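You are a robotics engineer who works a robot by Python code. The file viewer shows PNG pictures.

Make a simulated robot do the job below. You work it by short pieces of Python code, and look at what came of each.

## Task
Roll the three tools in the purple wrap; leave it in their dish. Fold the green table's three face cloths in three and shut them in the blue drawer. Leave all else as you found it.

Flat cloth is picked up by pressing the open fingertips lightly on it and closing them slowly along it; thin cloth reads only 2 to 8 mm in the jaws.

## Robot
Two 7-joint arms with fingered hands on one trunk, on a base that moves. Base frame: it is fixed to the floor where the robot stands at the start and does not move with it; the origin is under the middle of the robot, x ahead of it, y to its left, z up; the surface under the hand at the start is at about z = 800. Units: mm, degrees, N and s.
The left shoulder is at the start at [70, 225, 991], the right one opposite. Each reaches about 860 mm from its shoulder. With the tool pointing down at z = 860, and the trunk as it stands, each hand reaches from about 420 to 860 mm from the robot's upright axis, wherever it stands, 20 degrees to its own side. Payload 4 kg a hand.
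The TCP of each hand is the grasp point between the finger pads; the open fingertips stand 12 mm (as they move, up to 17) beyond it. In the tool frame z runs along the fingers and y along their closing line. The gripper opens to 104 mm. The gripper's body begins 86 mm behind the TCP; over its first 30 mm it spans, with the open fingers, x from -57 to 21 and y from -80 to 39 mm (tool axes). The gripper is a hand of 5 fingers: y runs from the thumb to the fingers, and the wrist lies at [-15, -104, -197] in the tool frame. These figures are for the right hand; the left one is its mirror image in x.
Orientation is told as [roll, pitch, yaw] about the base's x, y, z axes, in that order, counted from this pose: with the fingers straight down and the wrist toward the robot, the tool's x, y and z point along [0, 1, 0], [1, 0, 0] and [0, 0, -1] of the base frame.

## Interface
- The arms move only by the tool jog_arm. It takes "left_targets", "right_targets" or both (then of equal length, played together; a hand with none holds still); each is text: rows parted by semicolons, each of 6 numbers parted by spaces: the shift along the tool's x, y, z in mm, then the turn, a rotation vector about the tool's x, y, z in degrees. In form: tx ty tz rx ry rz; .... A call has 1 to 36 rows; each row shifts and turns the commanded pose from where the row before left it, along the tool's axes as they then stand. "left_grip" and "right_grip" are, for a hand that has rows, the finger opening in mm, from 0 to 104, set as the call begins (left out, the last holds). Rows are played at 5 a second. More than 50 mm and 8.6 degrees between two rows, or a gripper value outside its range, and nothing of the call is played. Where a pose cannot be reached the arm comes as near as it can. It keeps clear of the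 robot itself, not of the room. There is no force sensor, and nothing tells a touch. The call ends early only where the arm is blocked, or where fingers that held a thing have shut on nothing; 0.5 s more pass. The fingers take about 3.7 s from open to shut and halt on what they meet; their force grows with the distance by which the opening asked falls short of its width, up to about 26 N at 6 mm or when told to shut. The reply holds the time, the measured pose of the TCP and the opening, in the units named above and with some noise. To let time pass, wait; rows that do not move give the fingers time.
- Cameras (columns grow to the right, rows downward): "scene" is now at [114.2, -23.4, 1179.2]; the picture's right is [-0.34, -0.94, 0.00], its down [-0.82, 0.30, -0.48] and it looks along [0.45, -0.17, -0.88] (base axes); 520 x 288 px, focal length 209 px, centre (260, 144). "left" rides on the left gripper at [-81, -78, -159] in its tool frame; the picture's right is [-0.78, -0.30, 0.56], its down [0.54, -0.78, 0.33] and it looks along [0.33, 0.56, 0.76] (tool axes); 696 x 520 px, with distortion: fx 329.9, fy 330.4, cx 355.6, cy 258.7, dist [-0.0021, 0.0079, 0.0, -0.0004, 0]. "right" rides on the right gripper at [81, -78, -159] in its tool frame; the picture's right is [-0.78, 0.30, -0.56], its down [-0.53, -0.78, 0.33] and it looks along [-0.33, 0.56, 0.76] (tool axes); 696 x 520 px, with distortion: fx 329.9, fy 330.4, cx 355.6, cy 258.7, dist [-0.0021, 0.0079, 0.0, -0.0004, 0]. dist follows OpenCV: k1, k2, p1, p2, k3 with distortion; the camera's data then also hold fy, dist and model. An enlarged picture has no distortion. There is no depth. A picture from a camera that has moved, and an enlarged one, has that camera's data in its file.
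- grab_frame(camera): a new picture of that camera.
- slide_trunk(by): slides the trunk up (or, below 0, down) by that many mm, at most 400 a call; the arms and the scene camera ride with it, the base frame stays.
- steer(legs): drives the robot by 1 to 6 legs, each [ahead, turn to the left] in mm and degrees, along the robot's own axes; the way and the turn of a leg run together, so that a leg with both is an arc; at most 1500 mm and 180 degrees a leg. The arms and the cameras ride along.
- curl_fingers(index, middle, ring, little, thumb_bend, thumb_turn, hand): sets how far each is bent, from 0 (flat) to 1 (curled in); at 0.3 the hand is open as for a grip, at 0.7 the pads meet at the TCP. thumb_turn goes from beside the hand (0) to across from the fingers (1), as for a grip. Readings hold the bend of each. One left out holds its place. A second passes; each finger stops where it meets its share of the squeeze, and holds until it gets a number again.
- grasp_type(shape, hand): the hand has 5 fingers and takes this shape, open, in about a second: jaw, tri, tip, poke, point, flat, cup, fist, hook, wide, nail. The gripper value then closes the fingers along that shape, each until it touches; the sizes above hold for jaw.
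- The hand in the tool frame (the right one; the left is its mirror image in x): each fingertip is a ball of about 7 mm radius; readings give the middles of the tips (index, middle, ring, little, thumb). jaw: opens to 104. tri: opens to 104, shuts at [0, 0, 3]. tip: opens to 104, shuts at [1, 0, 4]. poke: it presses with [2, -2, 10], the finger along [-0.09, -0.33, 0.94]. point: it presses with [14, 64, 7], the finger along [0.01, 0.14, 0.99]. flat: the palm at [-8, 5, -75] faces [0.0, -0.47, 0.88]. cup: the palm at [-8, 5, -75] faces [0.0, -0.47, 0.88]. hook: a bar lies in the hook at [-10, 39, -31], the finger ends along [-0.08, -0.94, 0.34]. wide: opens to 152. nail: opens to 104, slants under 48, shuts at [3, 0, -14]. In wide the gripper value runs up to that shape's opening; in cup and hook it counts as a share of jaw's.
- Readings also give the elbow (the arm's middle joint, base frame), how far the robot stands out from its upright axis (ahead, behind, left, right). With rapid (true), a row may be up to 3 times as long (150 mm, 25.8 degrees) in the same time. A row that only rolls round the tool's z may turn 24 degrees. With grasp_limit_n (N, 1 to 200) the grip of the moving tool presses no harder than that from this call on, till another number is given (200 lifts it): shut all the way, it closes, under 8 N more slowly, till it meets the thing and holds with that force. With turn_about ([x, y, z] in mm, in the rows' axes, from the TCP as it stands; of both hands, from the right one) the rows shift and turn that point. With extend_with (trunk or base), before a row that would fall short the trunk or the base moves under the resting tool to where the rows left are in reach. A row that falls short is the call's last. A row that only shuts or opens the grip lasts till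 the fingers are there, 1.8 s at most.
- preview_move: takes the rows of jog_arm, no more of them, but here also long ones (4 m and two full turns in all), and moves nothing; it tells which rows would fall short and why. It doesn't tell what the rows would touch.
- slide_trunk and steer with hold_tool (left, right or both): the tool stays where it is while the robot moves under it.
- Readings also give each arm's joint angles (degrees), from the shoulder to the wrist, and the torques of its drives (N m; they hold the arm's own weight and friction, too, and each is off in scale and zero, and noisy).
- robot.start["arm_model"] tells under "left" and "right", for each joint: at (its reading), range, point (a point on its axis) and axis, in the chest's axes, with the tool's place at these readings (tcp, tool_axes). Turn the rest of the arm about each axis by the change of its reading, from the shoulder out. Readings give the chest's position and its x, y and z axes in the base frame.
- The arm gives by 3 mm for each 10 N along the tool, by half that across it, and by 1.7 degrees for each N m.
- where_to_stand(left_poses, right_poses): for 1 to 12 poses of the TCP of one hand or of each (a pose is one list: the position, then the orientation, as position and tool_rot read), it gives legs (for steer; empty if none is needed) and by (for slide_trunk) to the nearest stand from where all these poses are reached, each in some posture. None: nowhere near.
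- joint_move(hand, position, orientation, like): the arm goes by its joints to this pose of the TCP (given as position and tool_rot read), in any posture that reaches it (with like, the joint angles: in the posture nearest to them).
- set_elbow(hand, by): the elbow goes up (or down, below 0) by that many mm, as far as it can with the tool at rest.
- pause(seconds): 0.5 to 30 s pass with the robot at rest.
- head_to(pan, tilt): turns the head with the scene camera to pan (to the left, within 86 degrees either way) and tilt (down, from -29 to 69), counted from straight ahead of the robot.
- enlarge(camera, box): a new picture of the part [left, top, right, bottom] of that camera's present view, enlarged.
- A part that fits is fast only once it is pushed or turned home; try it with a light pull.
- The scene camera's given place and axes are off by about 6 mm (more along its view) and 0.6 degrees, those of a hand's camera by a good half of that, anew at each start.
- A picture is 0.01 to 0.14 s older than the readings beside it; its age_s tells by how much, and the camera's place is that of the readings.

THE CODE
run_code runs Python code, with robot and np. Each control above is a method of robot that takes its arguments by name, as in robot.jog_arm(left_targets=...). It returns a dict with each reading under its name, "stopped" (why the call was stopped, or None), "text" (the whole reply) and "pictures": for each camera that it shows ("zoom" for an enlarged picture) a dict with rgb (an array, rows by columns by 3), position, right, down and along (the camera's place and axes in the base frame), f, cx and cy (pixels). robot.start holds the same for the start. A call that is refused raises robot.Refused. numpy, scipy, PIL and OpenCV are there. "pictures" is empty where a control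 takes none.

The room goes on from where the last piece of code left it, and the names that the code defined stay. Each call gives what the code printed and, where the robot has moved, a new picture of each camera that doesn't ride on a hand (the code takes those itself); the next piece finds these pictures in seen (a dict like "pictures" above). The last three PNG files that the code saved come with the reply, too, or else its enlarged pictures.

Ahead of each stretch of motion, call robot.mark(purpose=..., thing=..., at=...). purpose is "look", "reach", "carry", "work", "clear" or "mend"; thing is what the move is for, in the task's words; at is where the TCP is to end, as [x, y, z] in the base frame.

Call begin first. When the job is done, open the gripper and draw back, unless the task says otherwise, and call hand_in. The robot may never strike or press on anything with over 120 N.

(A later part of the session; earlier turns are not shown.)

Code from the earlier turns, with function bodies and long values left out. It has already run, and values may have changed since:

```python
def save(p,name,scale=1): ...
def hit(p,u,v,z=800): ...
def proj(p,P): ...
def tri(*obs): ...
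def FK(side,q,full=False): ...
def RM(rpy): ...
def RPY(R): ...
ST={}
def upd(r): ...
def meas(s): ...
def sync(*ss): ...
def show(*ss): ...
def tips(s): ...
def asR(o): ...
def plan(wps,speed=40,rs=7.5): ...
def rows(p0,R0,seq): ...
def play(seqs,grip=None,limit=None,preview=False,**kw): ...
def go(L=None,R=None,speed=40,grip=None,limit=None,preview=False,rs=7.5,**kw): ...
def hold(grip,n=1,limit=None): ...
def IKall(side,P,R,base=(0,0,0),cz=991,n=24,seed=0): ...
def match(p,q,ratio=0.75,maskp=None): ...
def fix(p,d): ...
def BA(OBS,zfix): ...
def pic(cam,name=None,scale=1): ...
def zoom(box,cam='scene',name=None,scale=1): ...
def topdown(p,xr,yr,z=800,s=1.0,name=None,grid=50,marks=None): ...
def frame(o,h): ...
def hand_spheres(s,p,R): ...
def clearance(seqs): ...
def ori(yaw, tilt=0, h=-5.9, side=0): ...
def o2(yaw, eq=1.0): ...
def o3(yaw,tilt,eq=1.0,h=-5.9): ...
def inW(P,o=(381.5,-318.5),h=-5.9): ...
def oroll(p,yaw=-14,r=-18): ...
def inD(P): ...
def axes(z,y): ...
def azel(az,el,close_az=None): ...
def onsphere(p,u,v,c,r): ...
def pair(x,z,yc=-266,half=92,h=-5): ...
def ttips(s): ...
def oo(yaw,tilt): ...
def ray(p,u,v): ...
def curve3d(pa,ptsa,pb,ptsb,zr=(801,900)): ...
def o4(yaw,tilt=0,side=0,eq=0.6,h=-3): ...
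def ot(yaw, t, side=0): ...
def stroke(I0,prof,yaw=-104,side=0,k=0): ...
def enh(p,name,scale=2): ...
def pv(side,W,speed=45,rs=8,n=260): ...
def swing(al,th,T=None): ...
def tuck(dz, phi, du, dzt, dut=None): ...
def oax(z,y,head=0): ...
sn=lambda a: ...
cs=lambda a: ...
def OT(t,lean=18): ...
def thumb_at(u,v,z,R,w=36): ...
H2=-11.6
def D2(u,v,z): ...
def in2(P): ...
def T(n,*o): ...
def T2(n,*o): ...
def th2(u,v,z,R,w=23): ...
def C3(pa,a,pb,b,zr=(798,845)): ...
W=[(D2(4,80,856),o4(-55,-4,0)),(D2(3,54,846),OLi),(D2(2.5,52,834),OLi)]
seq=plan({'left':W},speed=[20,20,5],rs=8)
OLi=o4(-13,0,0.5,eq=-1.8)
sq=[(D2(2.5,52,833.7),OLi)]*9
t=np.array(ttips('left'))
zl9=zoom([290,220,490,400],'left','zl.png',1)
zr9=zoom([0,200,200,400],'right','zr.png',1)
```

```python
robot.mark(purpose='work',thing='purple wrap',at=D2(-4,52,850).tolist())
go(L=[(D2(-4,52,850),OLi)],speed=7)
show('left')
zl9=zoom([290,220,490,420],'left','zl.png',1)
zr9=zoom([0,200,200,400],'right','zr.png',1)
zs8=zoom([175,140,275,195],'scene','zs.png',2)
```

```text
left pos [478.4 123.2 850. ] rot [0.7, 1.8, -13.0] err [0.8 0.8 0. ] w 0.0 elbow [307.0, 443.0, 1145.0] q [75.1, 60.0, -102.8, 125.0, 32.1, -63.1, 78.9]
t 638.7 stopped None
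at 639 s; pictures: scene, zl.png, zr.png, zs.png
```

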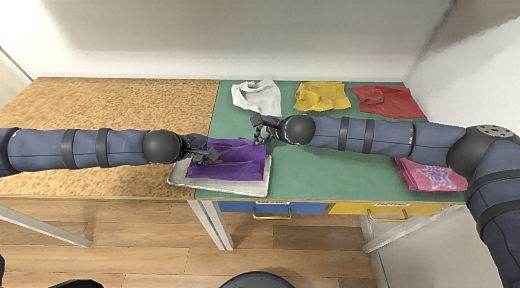

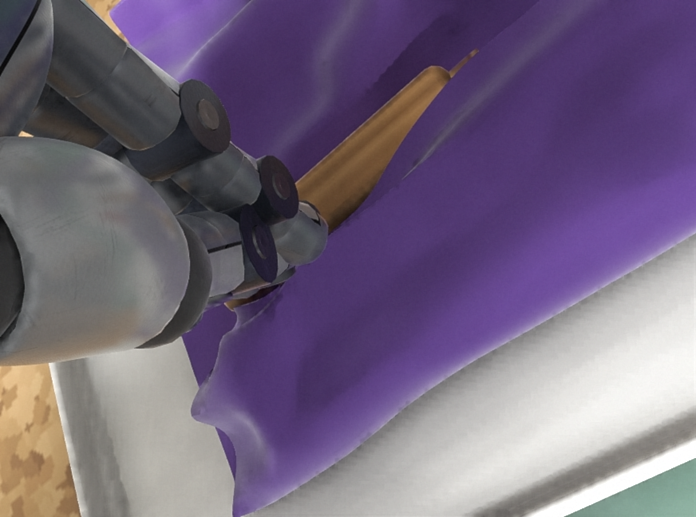

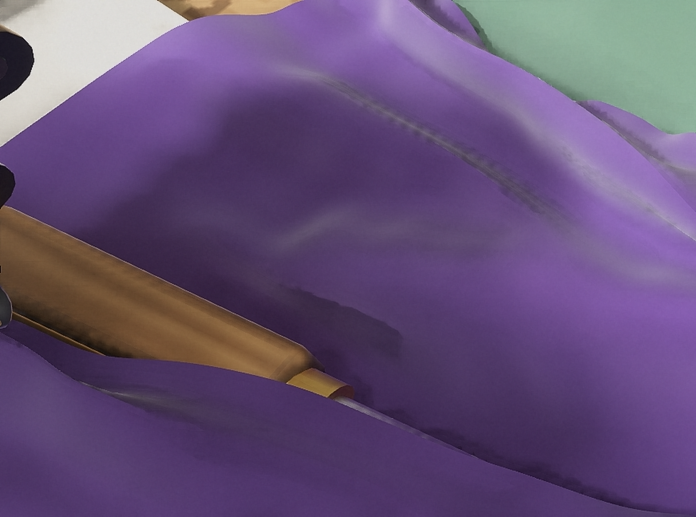

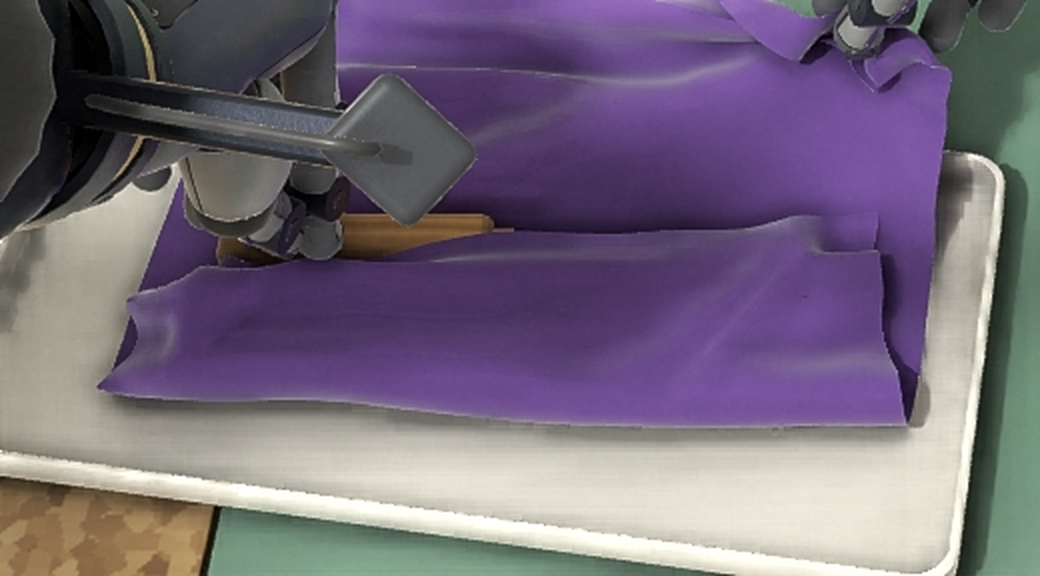

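```python
T('peak',(zl9,192,412),(zs8,64,149))
T('crease',(zl9,234,514),(zs8,49,194))
C3(zl9,[(235,320),(220,350),(210,385),(192,412),(222,430),(236,460),(236,490)],zs8,[(110,130),(100,133),(85,142),(64,149),(68,162),(60,178),(49,194)],zr=(800,845))
T('wood neck far-top',(zl9,432,66),(zs8,244,107),(zr9,308,348))
T('wood butt',(zl9,226,304),(zs8,109,128))
print('crease',[np.round(in2(hit(zs8,u/2,v/2,812)),0) for u,v in [(99,389),(220,400),(360,403),(520,418),(700,426),(905,425)]])
OSv=oax((sn(8),-sn(14),-cs(14)),(0,-1,0),H2)
W=[(D2(-10,80,858),o4(-50,-4,0)),(D2(-14,118,852),OSv)]
seq=plan({'left':W},speed=[20,20],rs=8); print(clearance(seq))
robot.mark(purpose='mend',thing='purple wrap',at=W[-1][0].tolist())
play(seq,grip={'left':24})
zl7=zoom([330,220,500,370],'left','zl.png',1)
zs9=zoom([178,150,222,182],'scene','zs.png',2)
```

```text
peak [477.6 180.  818.2] [0.6, 0.6] [-15.5 108.4 818.2]
crease [452.5 188.1 808.8] [0.2, 0.2] [-41.8 111.3 808.8]
[([-4, 80, 828], '1.9'), ([-16, 77, 844], '1.2'), ([-17, 91, 832], '1.9'), ([-23, 92, 840], '0.0'), ([-20, 111, 802], '0.0'), ([-28, 111, 800], '2.9'), ([-35, 114, 800], '1.1')]
wood neck far-top [500.4  70.6 820. ] [0.4, 0.7, 0.3] [ 28.8   5.9 820. ]
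wood butt [494.3 155.8 815.5] [0.5, 0.5] [  5.7  88.1 815.5]
crease [array([-44., 109., 812.]), array([-42.,  72., 812.]), array([-37.,  30., 812.]), array([-36., -19., 812.]), array([-31., -72., 812.]), array([ -22., -133.,  812.])]
[80, 101, 122, 141, 144, 148, 152, 156, 161, 166, 171, 177]
at 642 s; pictures: scene, zl.png, zs.png
```

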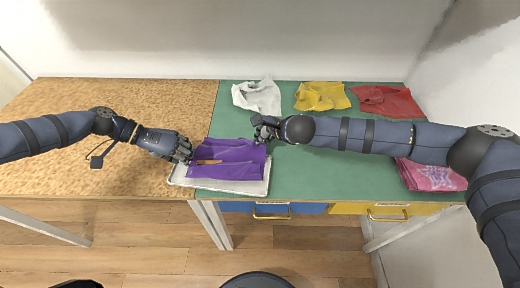

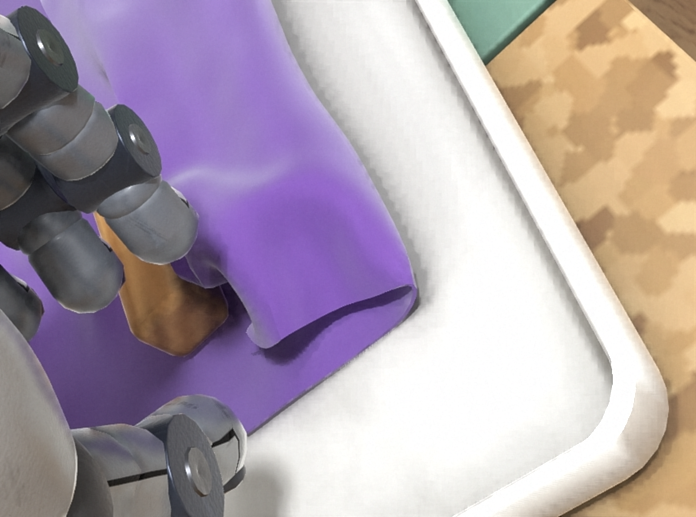

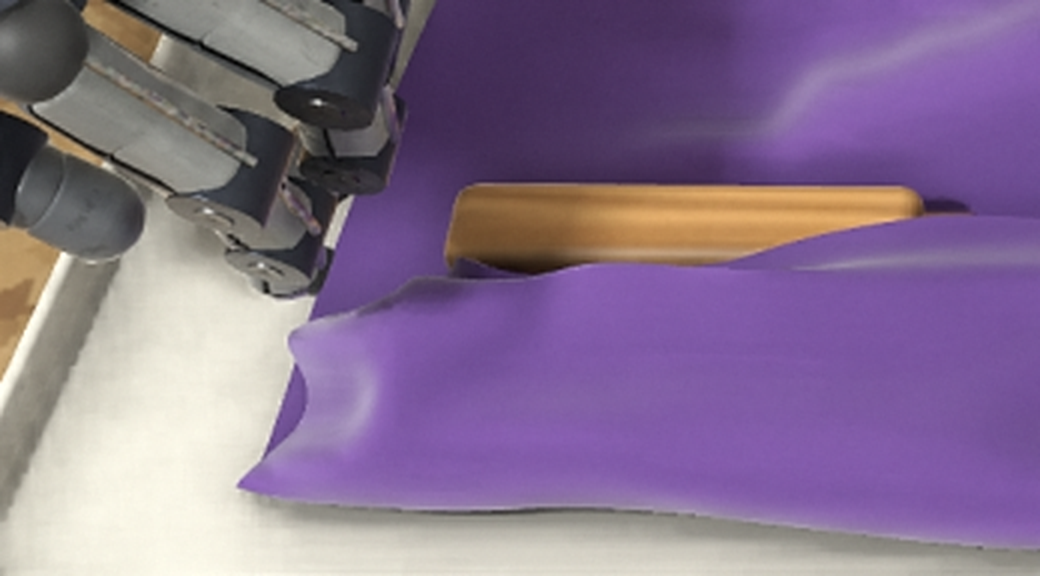

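```python
T('corner',(zl7,268,348),(zs9,145,169))
C3(zl7,[(250,335),(252,318),(238,298),(225,275),(200,255)],zs9,[(145,169),(152,161),(178,156),(195,147),(207,139),(235,138),(265,139),(290,132)],zr=(805,840))
C3(zl7,[(290,335),(330,312),(370,298),(405,287)],zs9,[(145,169),(152,190),(152,205),(140,222),(119,244)],zr=(800,840))
T('wood butt far-top',(zl7,130,335),(zs9,232,94))
T('wood butt near-top',(zl7,185,300),(zs9,223,125))
```

```text
corner [478.7 180.2 819.4] [2.2, 2.2] [-14.5 108.9 819.4]
[([-5, 98, 814], '0.2'), ([-9, 99, 818], '0.3'), ([-10, 95, 822], '0.1'), ([-11, 92, 826], '0.5'), ([-8, 87, 829], '0.3')]
[([-17, 108, 819], '0.7'), ([-24, 105, 814], '0.7'), ([-32, 106, 811], '0.2'), ([-39, 109, 812], '0.5')]
wood butt far-top [505.5 152.3 822.9] [1.4, 1.4] [ 17.4  86.9 822.9]
wood butt near-top [492.1 154.3 820.9] [0.2, 0.2] [  3.8  86.2 820.9]
at 642 s; pictures: none, as the robot has not moved
```

```python
def OV(t,lean=6): return oax((sn(lean),-sn(t),-cs(t)),(0,-1,0),H2)
W=[th2(-16,124,830,OV(26),23),th2(-16,121,815,OV(29),23),th2(-16,98,815,OV(29),23),th2(-16,95,825,OV(22),23)]
seq=plan({'left':W},speed=[12,7,6,5],rs=5); print(clearance(seq)); pv('left',W)
robot.mark(purpose='reach',thing='purple wrap',at=W[-1][0].tolist())
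play(seq)
show('left'); print([np.round(in2(t),1) for t in tips('left')])
zl7=zoom([290,230,470,400],'left','zl.png',1)
zs9=zoom([178,145,222,182],'scene','zs.png',2)
```

```text
[176, 176, 176, 176, 176, 172, 166, 160, 156, 151, 147]
4 every row is in reach
left pos [471.1 151.4 835.2] rot [7.0, -21.5, -104.1] err [1.  0.4 0.4] w 24.7 elbow [265.0, 467.0, 1113.0] q [56.4, 65.8, -83.8, 90.0, 143.6, -54.3, -106.7]
t 644.9 stopped None
[array([-22.3,  60.5, 837.7]), array([ -5.2,  59.6, 839.5]), array([ 10.3,  60.8, 844.7]), array([ 23.9,  62.5, 858.6]), array([-14.4,  96.1, 825.4])]
at 645 s; pictures: scene, zl.png, zs.png
```

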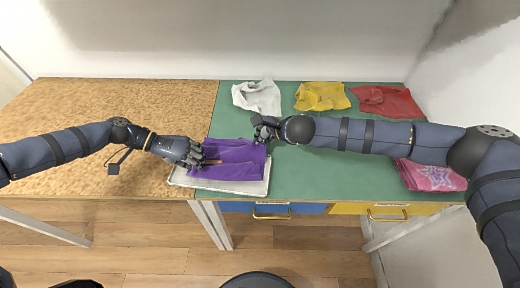

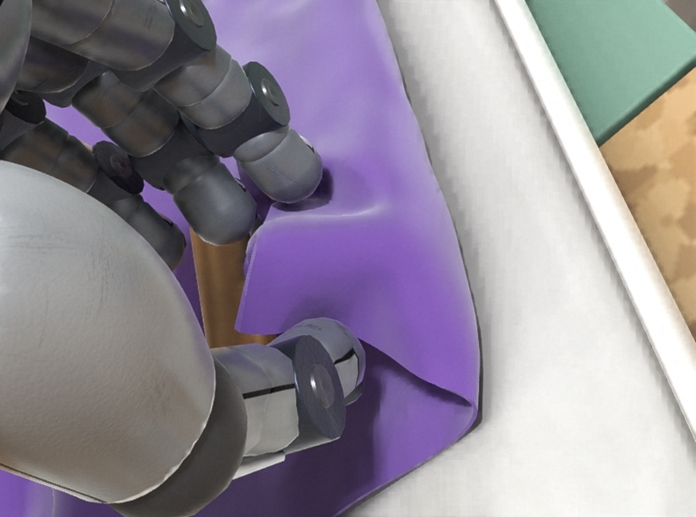

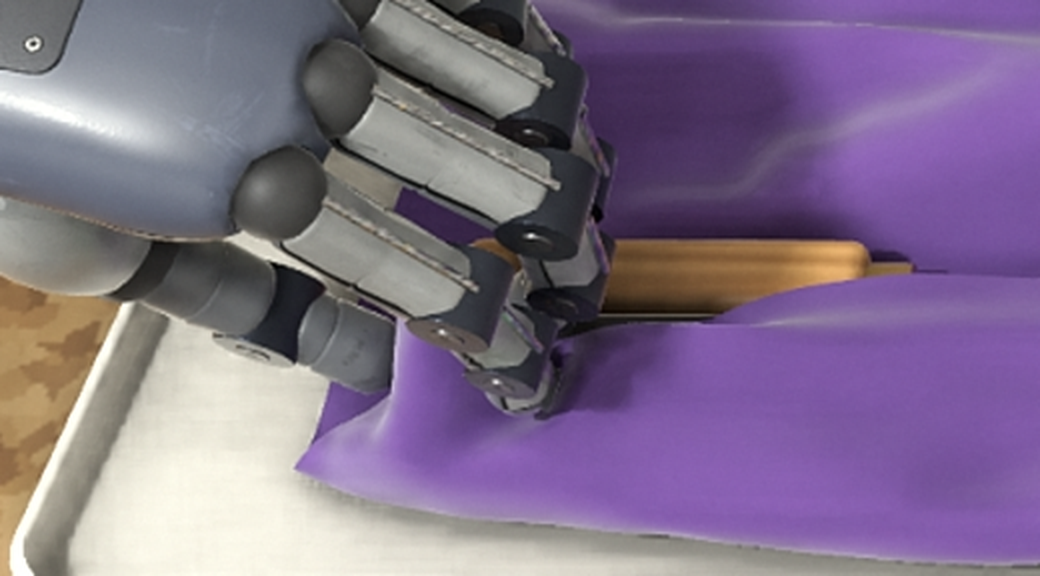

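```python
go(L=[th2(-8,88,831,OV(18),23)],speed=5,rs=3)
p1=D2(-6,80,839)
sq=plan({'left':[(p1,OV(12))]},speed=3,rs=2)['left']; sq+= [sq[-1]]*6
play({'left':sq},grip={'left':0},limit=14)
show('left'); t=np.array(ttips('left')); print(t,np.linalg.norm(t[0]-t[4]).round(1))
zl7=zoom([290,230,470,400],'left','zl.png',1)
zs9=zoom([178,145,222,182],'scene','zs.png',2)
```

```text
left pos [482.  150.2 838.9] rot [6.4, -12.0, -103.0] err [ 0.8 -0.  -0.1] w 0.0 elbow [276.0, 464.0, 1126.0] q [63.0, 65.2, -87.4, 94.1, 130.6, -50.8, -92.9]
t 648.0 stopped None
[[ -5.4   3.6   3.6]
 [ 11.2  -0.4   3.7]
 [ 28.2   0.1   0.6]
 [ 41.8   3.1 -11.8]
 [  0.5  -3.1   4.2]] 8.9
at 648 s; pictures: scene, zl.png, zs.png
```

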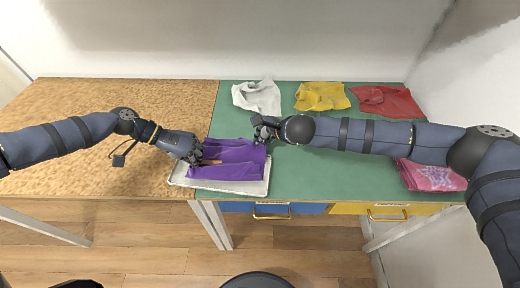

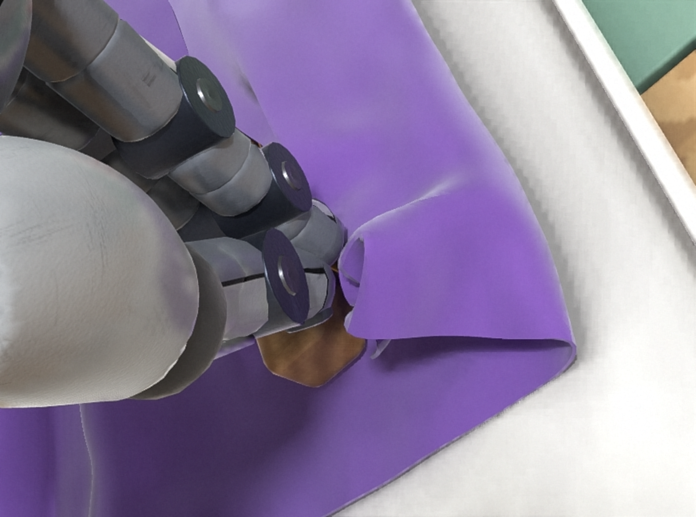

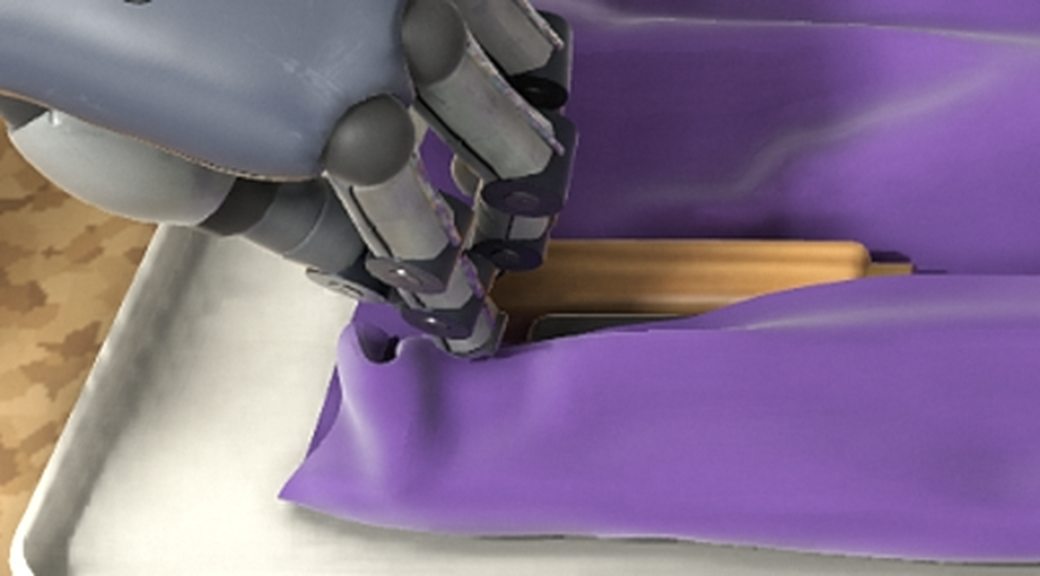

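```python
T('fold end',(zl7,346,328),(zs9,171,166))
T('tube right',(zl7,352,236),(zs9,207,169))
T('tube mid',(zl7,362,285),(zs9,190,180))
T('crease',(zl7,575,350),(zs9,140,248))
C3(zl7,[(380,338),(430,336),(490,338),(540,340)],zs9,[(171,166),(169,180),(171,200),(160,222),(140,248)],zr=(800,850))
for z in (806,812,818): print(np.round(in2(hit(zl7,375,357,z))))
T('black butt',(zs9,268,160),(pic('right'),0,0)) if 0 else None
print(np.round(in2(hit(zs9,268,159,822))),np.round(in2(hit(zs9,432,121,822))))
```

```text
fold end [476.4 171.4 836.8] [1.8, 1.8] [-15.   99.8 836.8]
tube right [469.7 156.3 838. ] [1.2, 1.2] [-18.5  83.6 838. ]
tube mid [471.5 164.  833.4] [1.8, 1.8] [-18.3  91.5 833.4]
crease [453.4 187.3 810.7] [0.6, 0.6] [-40.7 110.7 810.7]
[([-16, 101, 832], '0.5'), ([-21, 101, 824], '0.4'), ([-29, 104, 817], '0.6'), ([-36, 107, 814], '0.2')]
[  3.  87. 806.]
[ -1.  91. 812.]
[ -5.  95. 818.]
[  0.  68. 822.] [ 28.   5. 822.]
at 648 s; pictures: none, as the robot has not moved
```

```python
OLi=o4(-13,0,0)
W=[(D2(-2,78,856),OV(10)),(D2(-12,92,860),o4(-55,-3,0)),(D2(-17,97,850),OLi),(D2(-18,97,832),OLi)]
seq=plan({'left':W},speed=[12,20,20,7],rs=8); print(clearance(seq))
robot.mark(purpose='reach',thing='purple wrap',at=W[-1][0].tolist())
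play(seq,grip={'left':26})
show('left'); print([np.round(in2(t),1) for t in tips('left')])
zl7=zoom([290,230,470,400],'left','zl.png',1)
zs9=zoom([175,145,222,182],'scene','zs.png',2)
```

```text
[133, 133, 134, 137, 141, 145, 150, 154, 159, 152, 139, 125, 110, 107, 108, 110]
left pos [473.1 169.8 831.4] rot [0.0, -0.5, -12.9] err [ 0.2  0.5 -0.6] w 26.6 elbow [258.0, 477.0, 1133.0] q [62.7, 69.2, -94.6, 125.4, 25.5, -56.0, 74.9]
t 651.9 stopped None
[array([  1.7,  91.5, 828. ]), array([  1.5, 108.3, 827.2]), array([  3.9, 124. , 831.4]), array([  6.6, 139.9, 843.5]), array([-39. ,  98.7, 828.6])]
at 652 s; pictures: scene, zl.png, zs.png
```

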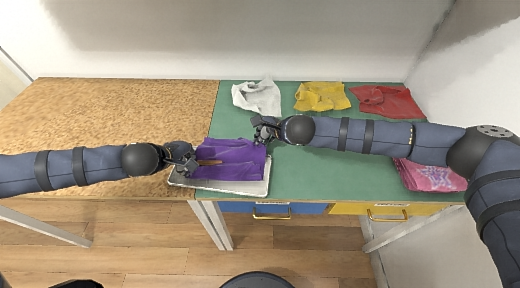

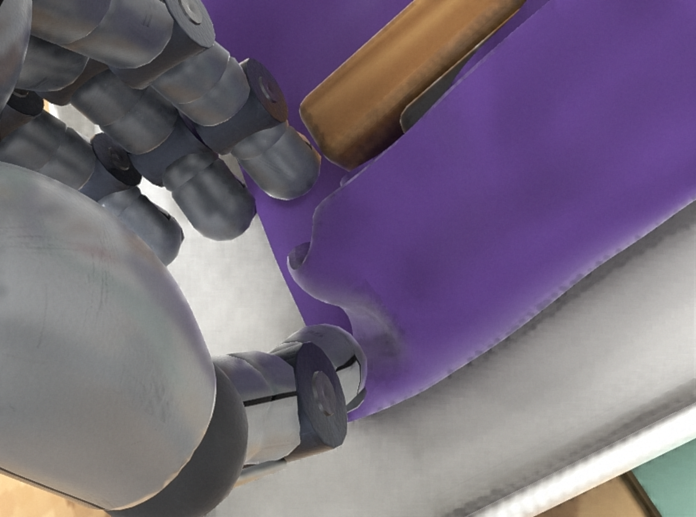

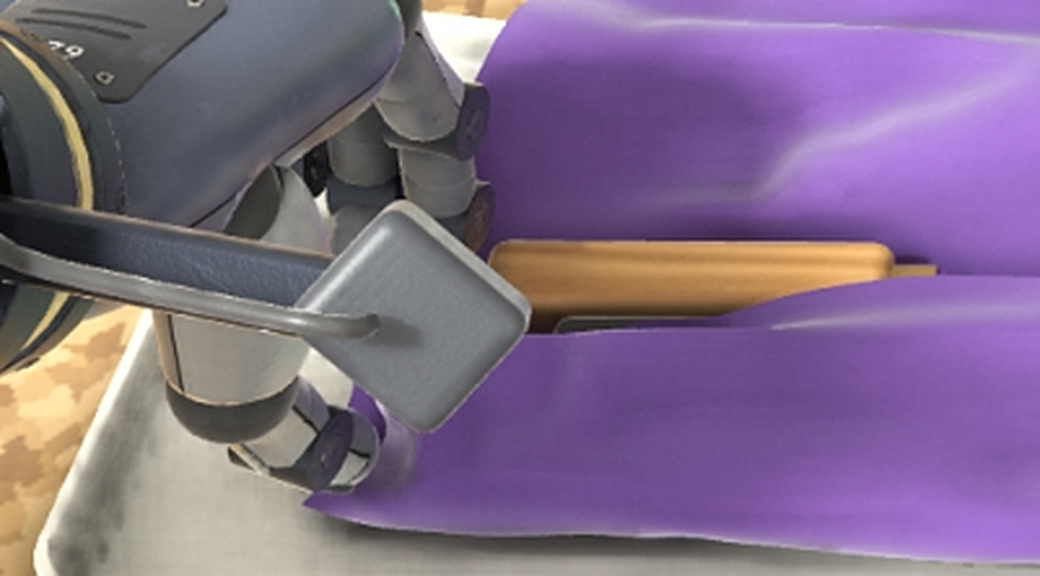

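```python
for z in (820,826,832): print(z,np.round(in2(hit(zl7,290,262,z))),np.round(in2(hit(zl7,316,208,z))))
OLj=o4(-13,6,0)
go(L=[(D2(-18,101,828),OLj),(D2(-18,101,823),OLj)],speed=4,rs=3)
show('left'); print([np.round(in2(t),1) for t in tips('left')])
zl7=zoom([290,230,470,400],'left','zl0.png',1)
sq=[(D2(-18-d*0.4,101-d,823+d*0.25),OLj) for d in (0,1,3,5,6,6,6,6,6)]
play({'left':sq},grip={'left':0},limit=14)
show('left'); t=np.array(ttips('left')); print(t,np.linalg.norm(t[0]-t[4]).round(1))
zl7=zoom([290,230,470,400],'left','zl.png',1)
```

```text
820 [-13. 102. 820.] [ -6.  92. 820.]
826 [-16.  99. 826.] [ -9.  89. 826.]
832 [-19.  96. 832.] [-12.  87. 832.]
left pos [474.3 173.7 822.8] rot [-1.0, 5.5, -12.9] err [ 0.6  0.5 -0.2] w 26.6 elbow [266.0, 473.0, 1134.0] q [64.7, 67.9, -94.6, 121.4, 35.9, -55.3, 68.7]
t 653.0 stopped None
[array([  1.6,  95.5, 817.4]), array([  1.3, 112.3, 816.4]), array([  4.1, 128. , 820.1]), array([  8.1, 144.1, 831.6]), array([-38.8, 102.8, 822.2])]
left pos [470.3 168.4 824.1] rot [-1.0, 5.5, -12.9] err [ 0.2  0.6 -0.4] w 0.0 elbow [267.0, 471.0, 1133.0] q [64.4, 67.4, -94.4, 122.3, 35.3, -56.5, 69.7]
t 656.4 stopped None
[[ -6.8   6.2   4.2]
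 [ 11.8  -0.3   4.2]
 [ 26.7  -0.2   0.2]
 [ 42.    2.3 -11.6]
 [  0.8  -5.3   3.3]] 13.8
at 656 s; pictures: scene, zl0.png, zl.png
```

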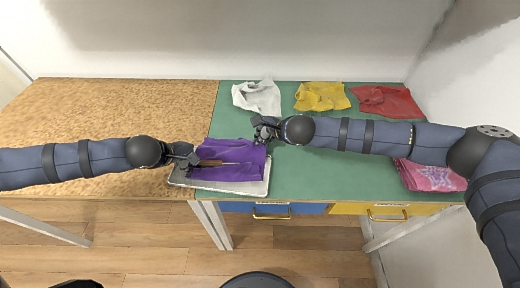

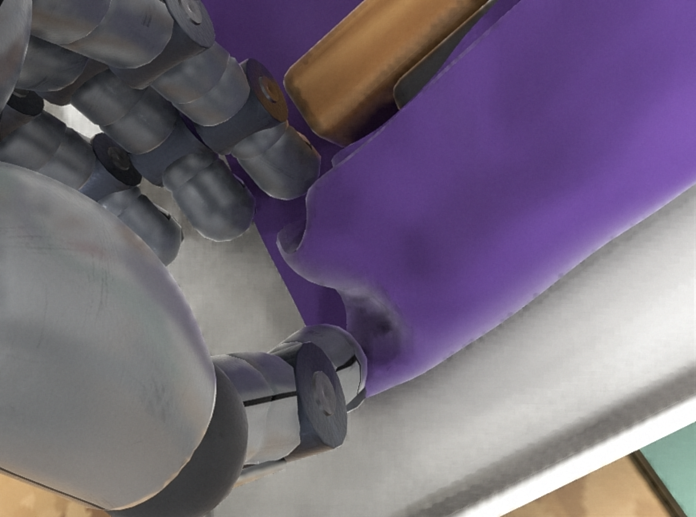

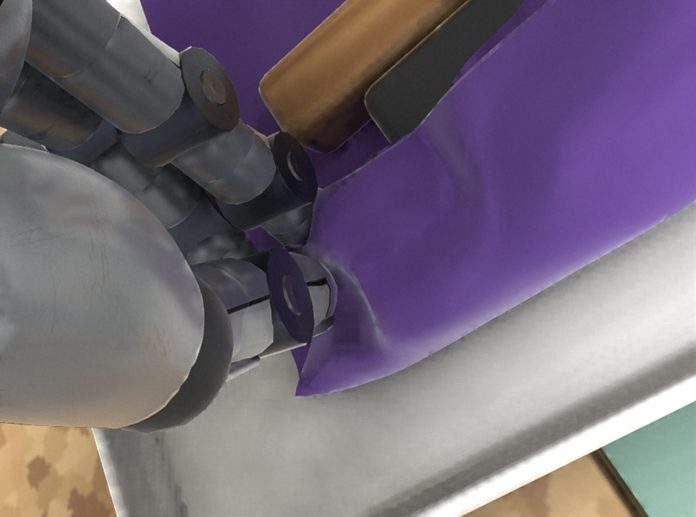

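```python
W=[(D2(-32,97,838),o4(-13,3,0)),(D2(-34,97,853),o4(-13,0,-4))]
robot.mark(purpose='work',thing='purple wrap',at=W[-1][0].tolist())
go(L=W,speed=6,rs=4)
show('left')
zl7=zoom([290,150,600,420],'left','zl.png',2)
pr=pic('right','r.png',1)
zs9=zoom([165,135,285,205],'scene','zs.png',2)
```

```text
left pos [456.7 173.3 853.1] rot [-3.9, -1.1, -12.9] err [-0.5  0.8  0.1] w 0.0 elbow [235.0, 492.0, 1146.0] q [62.4, 74.5, -92.7, 129.9, 27.6, -52.9, 75.0]
t 658.0 stopped None
at 658 s; pictures: scene, zl.png, r.png, zs.png
```

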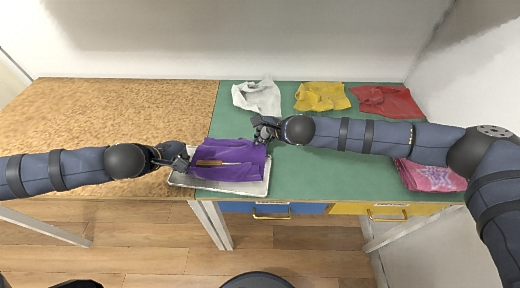

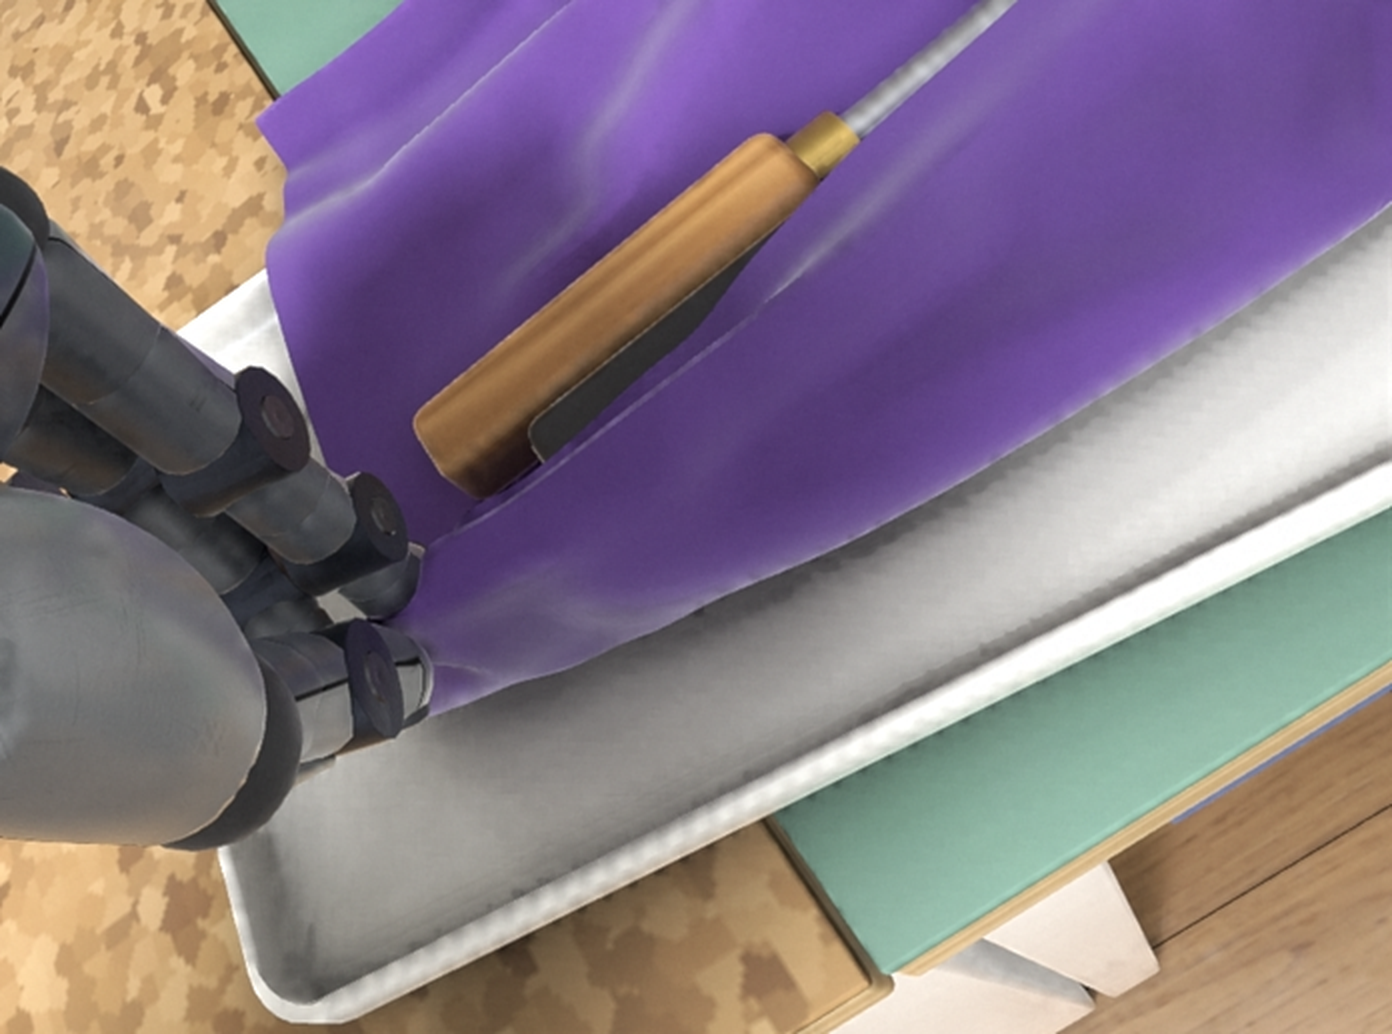

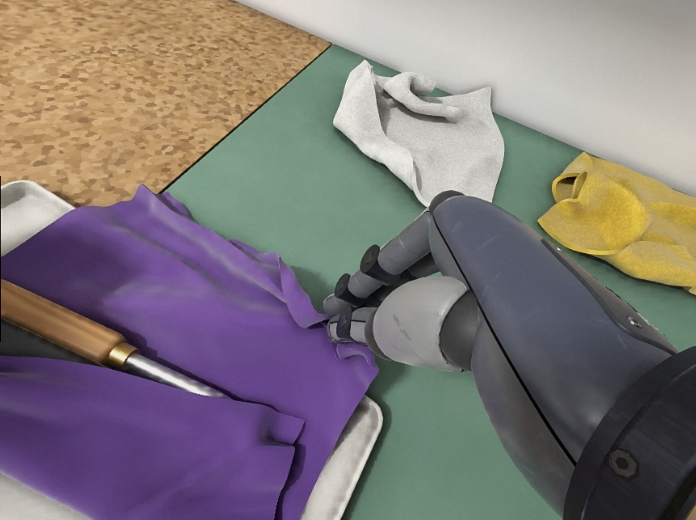

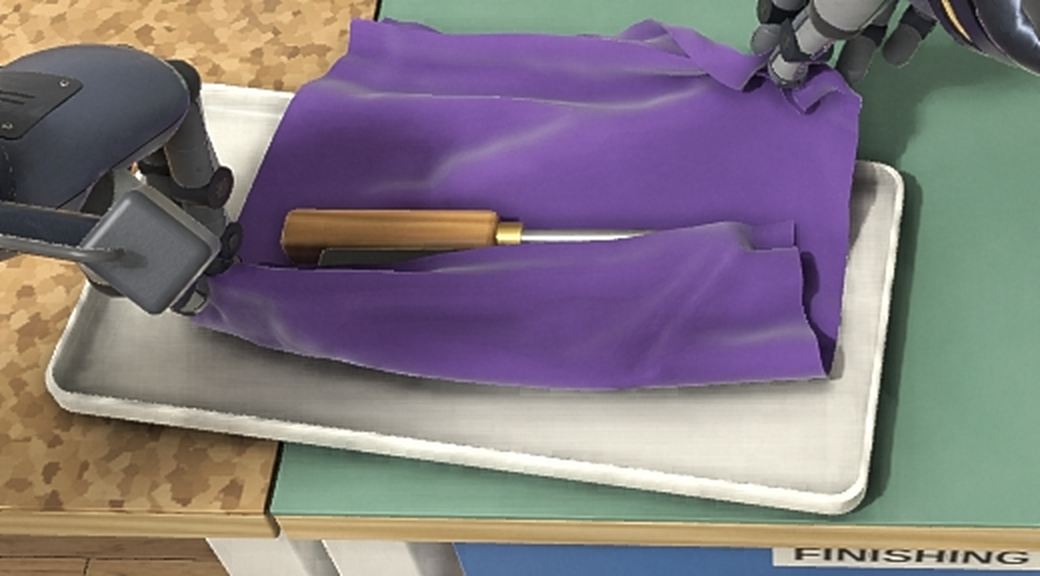

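```python
W=[(D2(-52,97,848),ot(-13,6,-3)),(D2(-70,97,832),ot(-13,16,-2))]
robot.mark(purpose='mend',thing='purple wrap',at=W[-1][0].tolist())
pv('left',W); go(L=W,speed=8,rs=5)
show('left')
zl7=zoom([290,120,620,420],'left','zl.png',2)
zs9=zoom([165,135,285,205],'scene','zs.png',2)
```

```text
2 every row is in reach
left pos [421.8 181.1 831.7] rot [-2.0, -15.9, -12.7] err [-0.2  1.4 -0.3] w 0.0 elbow [205.0, 503.0, 1134.0] q [46.5, 77.8, -96.0, 135.7, -15.0, -54.9, 98.4]
t 659.5 stopped None
at 660 s; pictures: scene, zl.png, zs.png
```

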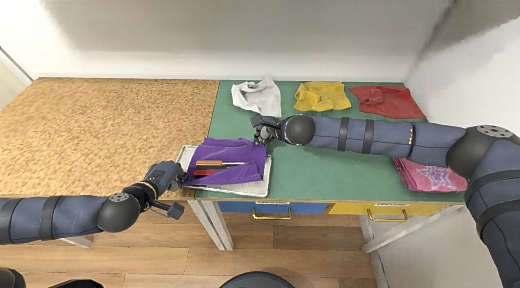

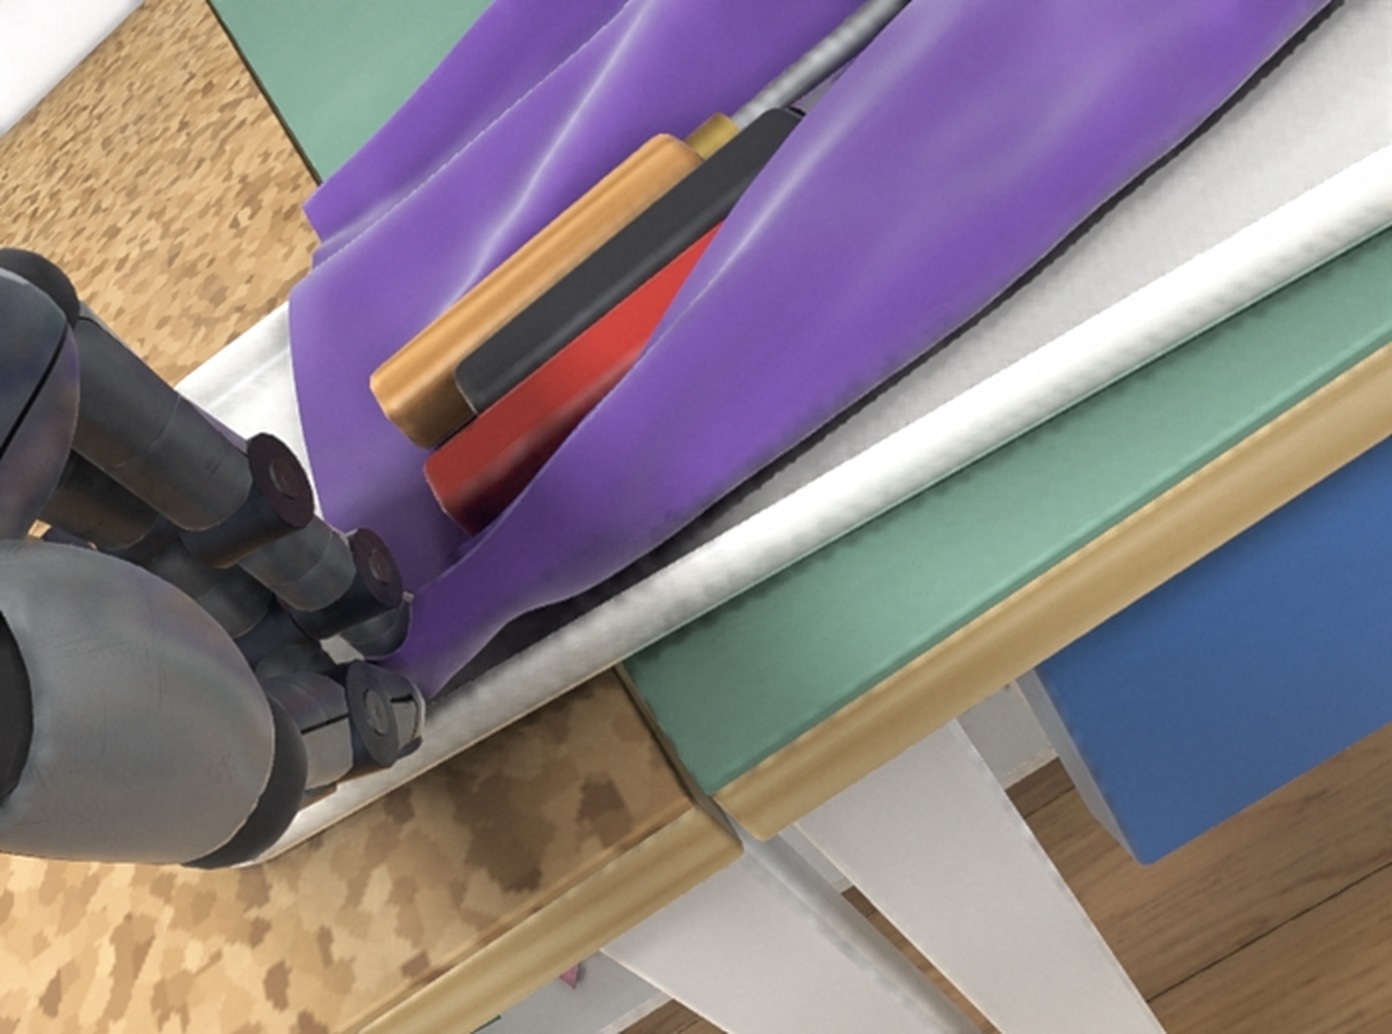

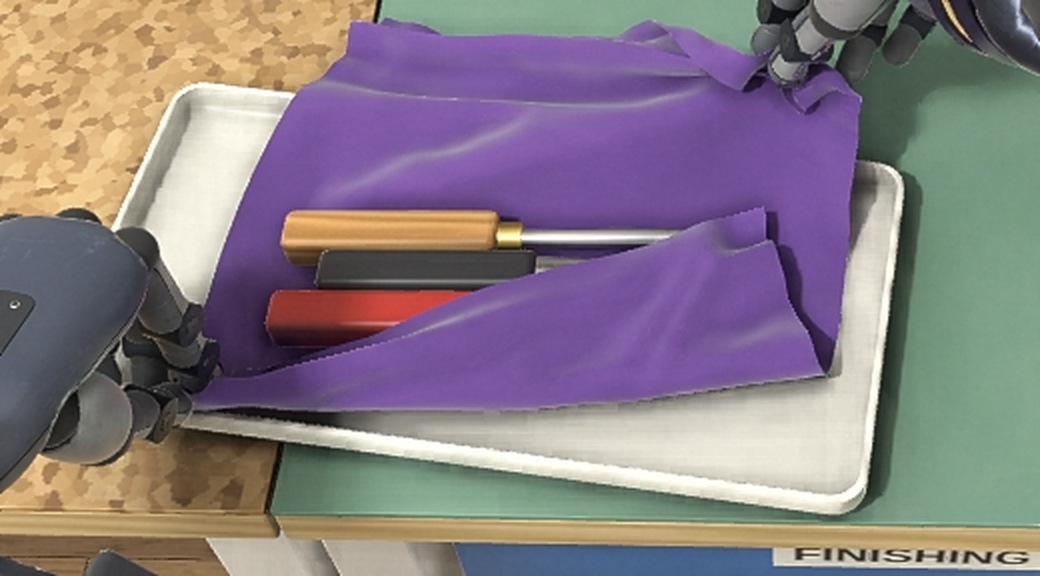

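```python
go(L=[(D2(-82,98,831),ot(-13,18,-2))],speed=6,rs=5)
hold({'left':24},3)
OLk=o4(-6,0,0)
W=[(D2(-80,112,852),ot(-13,12,-2)),(D2(-30,80,866),ot(-9,4,0)),(D2(-6,56,856),OLk)]
seq=plan({'left':W},speed=[12,22,18],rs=6); print(clearance(seq))
robot.mark(purpose='reach',thing='tools',at=D2(-6,56,820).tolist())
play(seq,grip={'left':58})
show('left')
pl=pic('left','l.png',2)
zs9=zoom([165,135,285,205],'scene','zs.png',2)
```

```text
[199, 191, 169, 133, 99, 75, 54]
left pos [476.6 127.4 856.1] rot [0.0, -0.7, -6.0] err [0.2 0.7 0.1] w 57.6 elbow [293.0, 447.0, 1114.0] q [62.3, 60.5, -89.1, 127.3, 26.9, -71.4, 82.0]
t 664.3 stopped None
at 664 s; pictures: scene, l.png, zs.png
```

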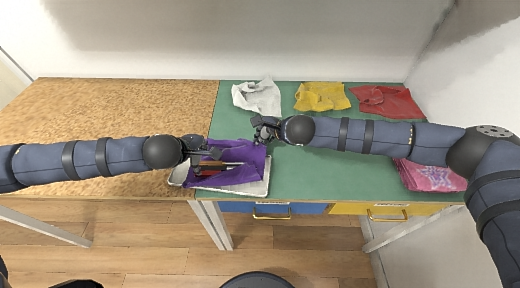

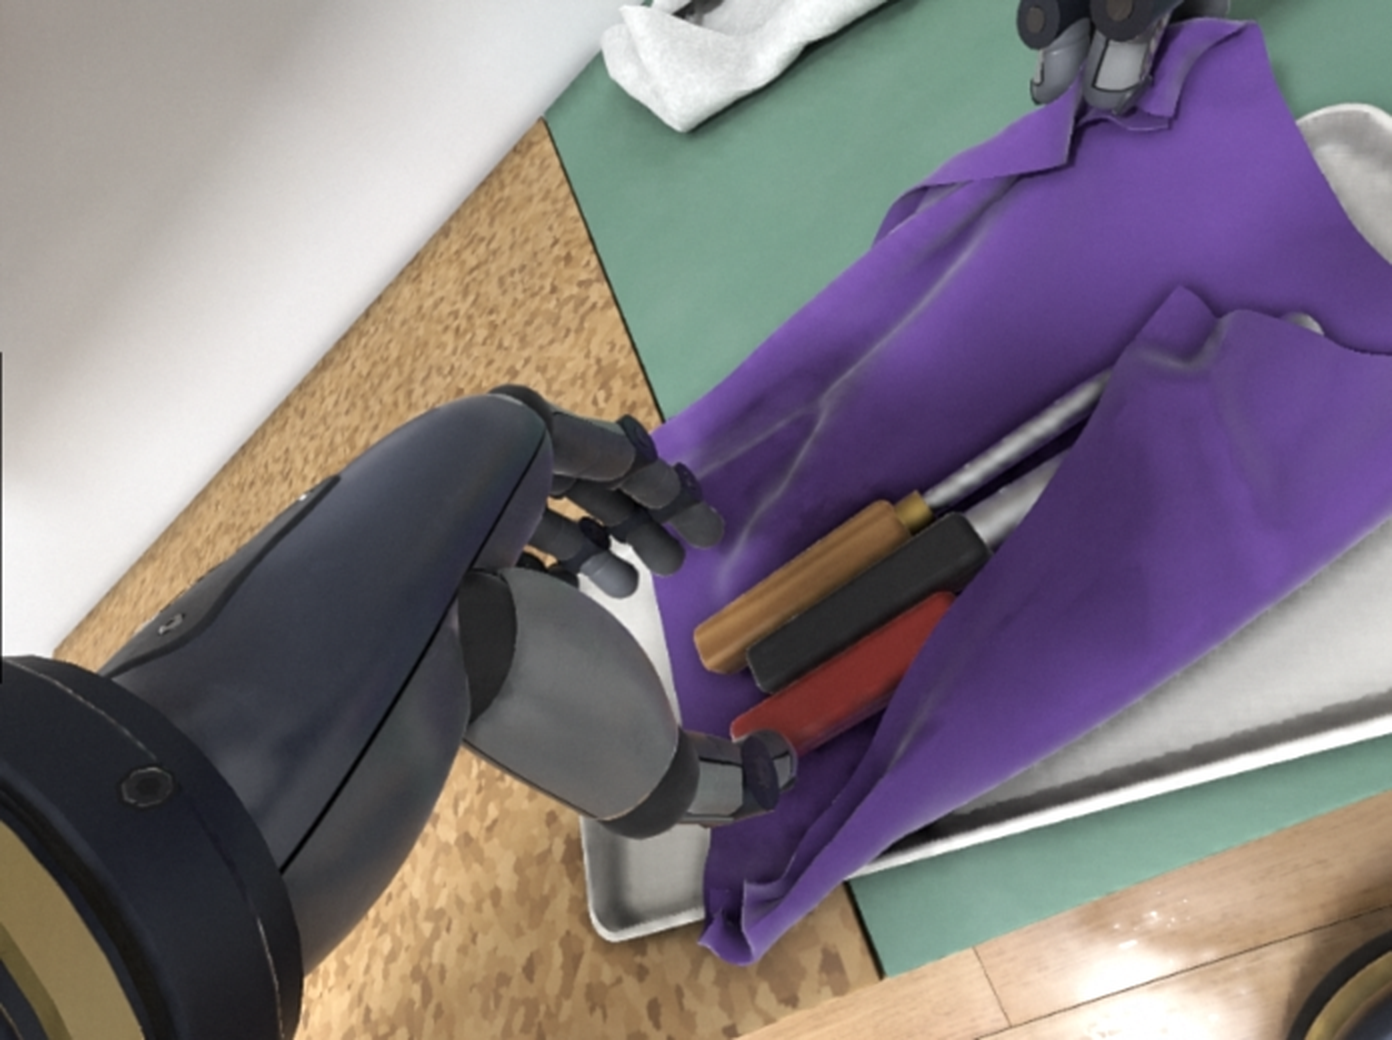

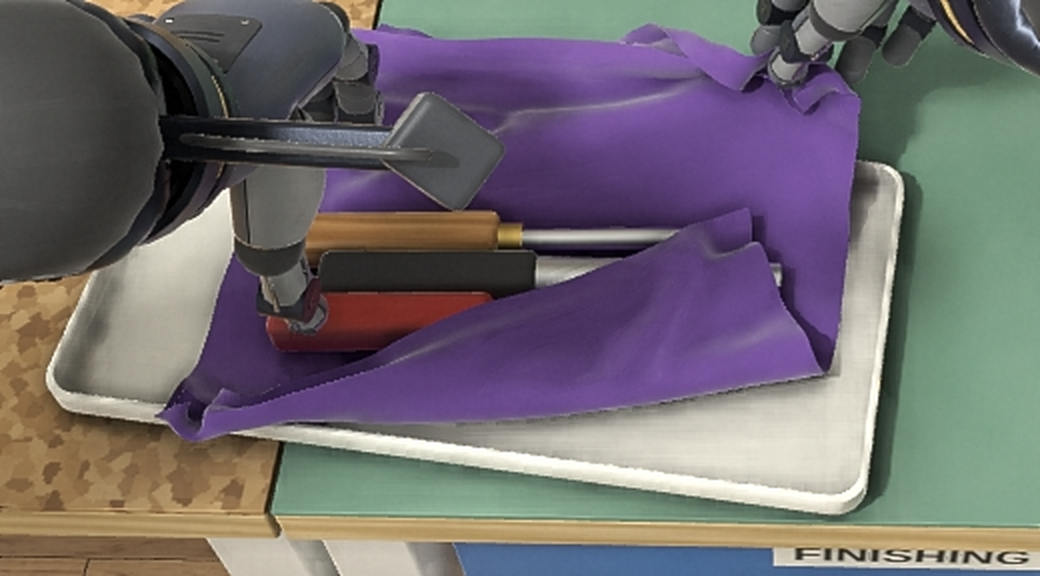

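```python
T2('wood neck far-top',(pl,880,501),(zs9,495,212))
T2('black neck far-top',(pl,958,513),(zs9,533,251))
T2('black butt far-top',(pl,750,651),(zs9,323,252))
T2('red butt far-top',(pl,735,724),(zs9,275,293))
T2('red neck far-top',(pl,942,591),(zs9,490,294))
T2('black tip',(pl,1315,320),(zs9,781,268))
T2('corner a',(pl,698,942),(zs9,157,415))
T2('corner b',(pl,745,882),(zs9,222,390))
T2('corner c',(pl,750,962),(zs9,197,440))
print('wood butt',np.round(in2(hit(pl,348,314,822))),'red near-top',[np.round(in2(hit(zs9,u/2,v/2,822))) for u,v in [(270,325),(380,327)]])
C3(pl,[(400,420),(425,385),(445,345),(470,305),(500,272)],zs9,[(110,202),(150,190),(185,176),(215,162),(250,147),(290,137),(330,120)],zr=(805,860))
```

```text
wood neck far-top [493.6  69.9 829.8] [0.0, 0.0] [ 22.3   3.8 829.8]
black neck far-top [474.5  54.3 830.1] [0.1, 0.1] [  6.7 -15.3 830.1]
black butt far-top [485.1 137.2 819.1] [1.3, 1.3] [  0.4  68.  819.1]
red butt far-top [466.2 152.9 821. ] [1.5, 1.5] [-21.3  79.6 821. ]
red neck far-top [462.2  71.7 820.2] [0.1, 0.1] [ -8.9  -0.7 820.2]
black tip [464.8 -40.7 821.7] [0.8, 0.8] [  16.3 -110.3  821.7]
corner a [414.7 188.4 826.9] [0.2, 0.2] [-78.9 104.  826.9]
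corner b [421.6 165.1 829.6] [0.7, 0.7] [-67.4  82.6 829.6]
corner c [403.5 172.4 828.3] [0.3, 0.3] [-86.6  86.1 828.3]
wood butt [ 15.  84. 822.] red near-top [array([-35.,  78., 822.]), array([-30.,  36., 822.])]
[([-62, 61, 830], '0.4'), ([-49, 40, 830], '0.1'), ([-31, 24, 822], '0.2'), ([-15, 2, 822], '0.5'), ([-7, -22, 829], '0.2')]
at 664 s; pictures: none, as the robot has not moved
```

```python
show('left','right')
print(np.round(in2(ST['left']['position']),1) if isinstance(ST.get('left'),dict) and 'position' in ST['left'] else ST.keys())
pl=pic('left','l.png',1); pr=pic('right','r.png',1); ps=pic('scene','s.png',2)
```

```text
left pos [476.6 127.4 856.1] rot [0.0, -0.7, -6.0] err [0.2 0.7 0.1] w 57.6 elbow [293.0, 447.0, 1114.0] q [62.3, 60.5, -89.1, 127.3, 26.9, -71.4, 82.0]
right pos [539.9 -49.  862.3] rot [24.0, -2.0, -0.1] err [-0.3  0.7  0.3] w 0.0 elbow [289.0, -409.0, 1111.0] q [74.4, 24.3, -99.3, 96.5, -144.7, 45.3, -86.3]
t 664.3 stopped None
dict_keys(['stopped', 'taken', 'time_s', 'left_position', 'left_tool_rot', 'left_gripper_width', 'left_shape', 'left_bend', 'left_fingertips', 'left_joint angles', 'left_joint torques', 'left_elbow', 'right_position', 'right_tool_rot', 'right_gripper_width', 'right_shape', 'right_bend', 'right_fingertips', 'right_joint angles', 'right_joint torques', 'right_elbow', 'trunk travel left (down, up)', 'robot x, y, heading', 'stands out', 'chest position', 'chest axes', 'head pan, tilt', 'arm_model', "left joints allow a turn about the tool's z of", "right joints allow a turn about the tool's z of", 'stopped in row 1 (right hand)', 'stopped in row 5 (right hand)', 'stopped in row 6 (left hand)', 'stopped in row 3 (left hand)', 'stopped in row 17 (left hand)', 'stopped in row 4 (left hand)'])
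at 664 s; pictures: l.png, r.png, s.png
```

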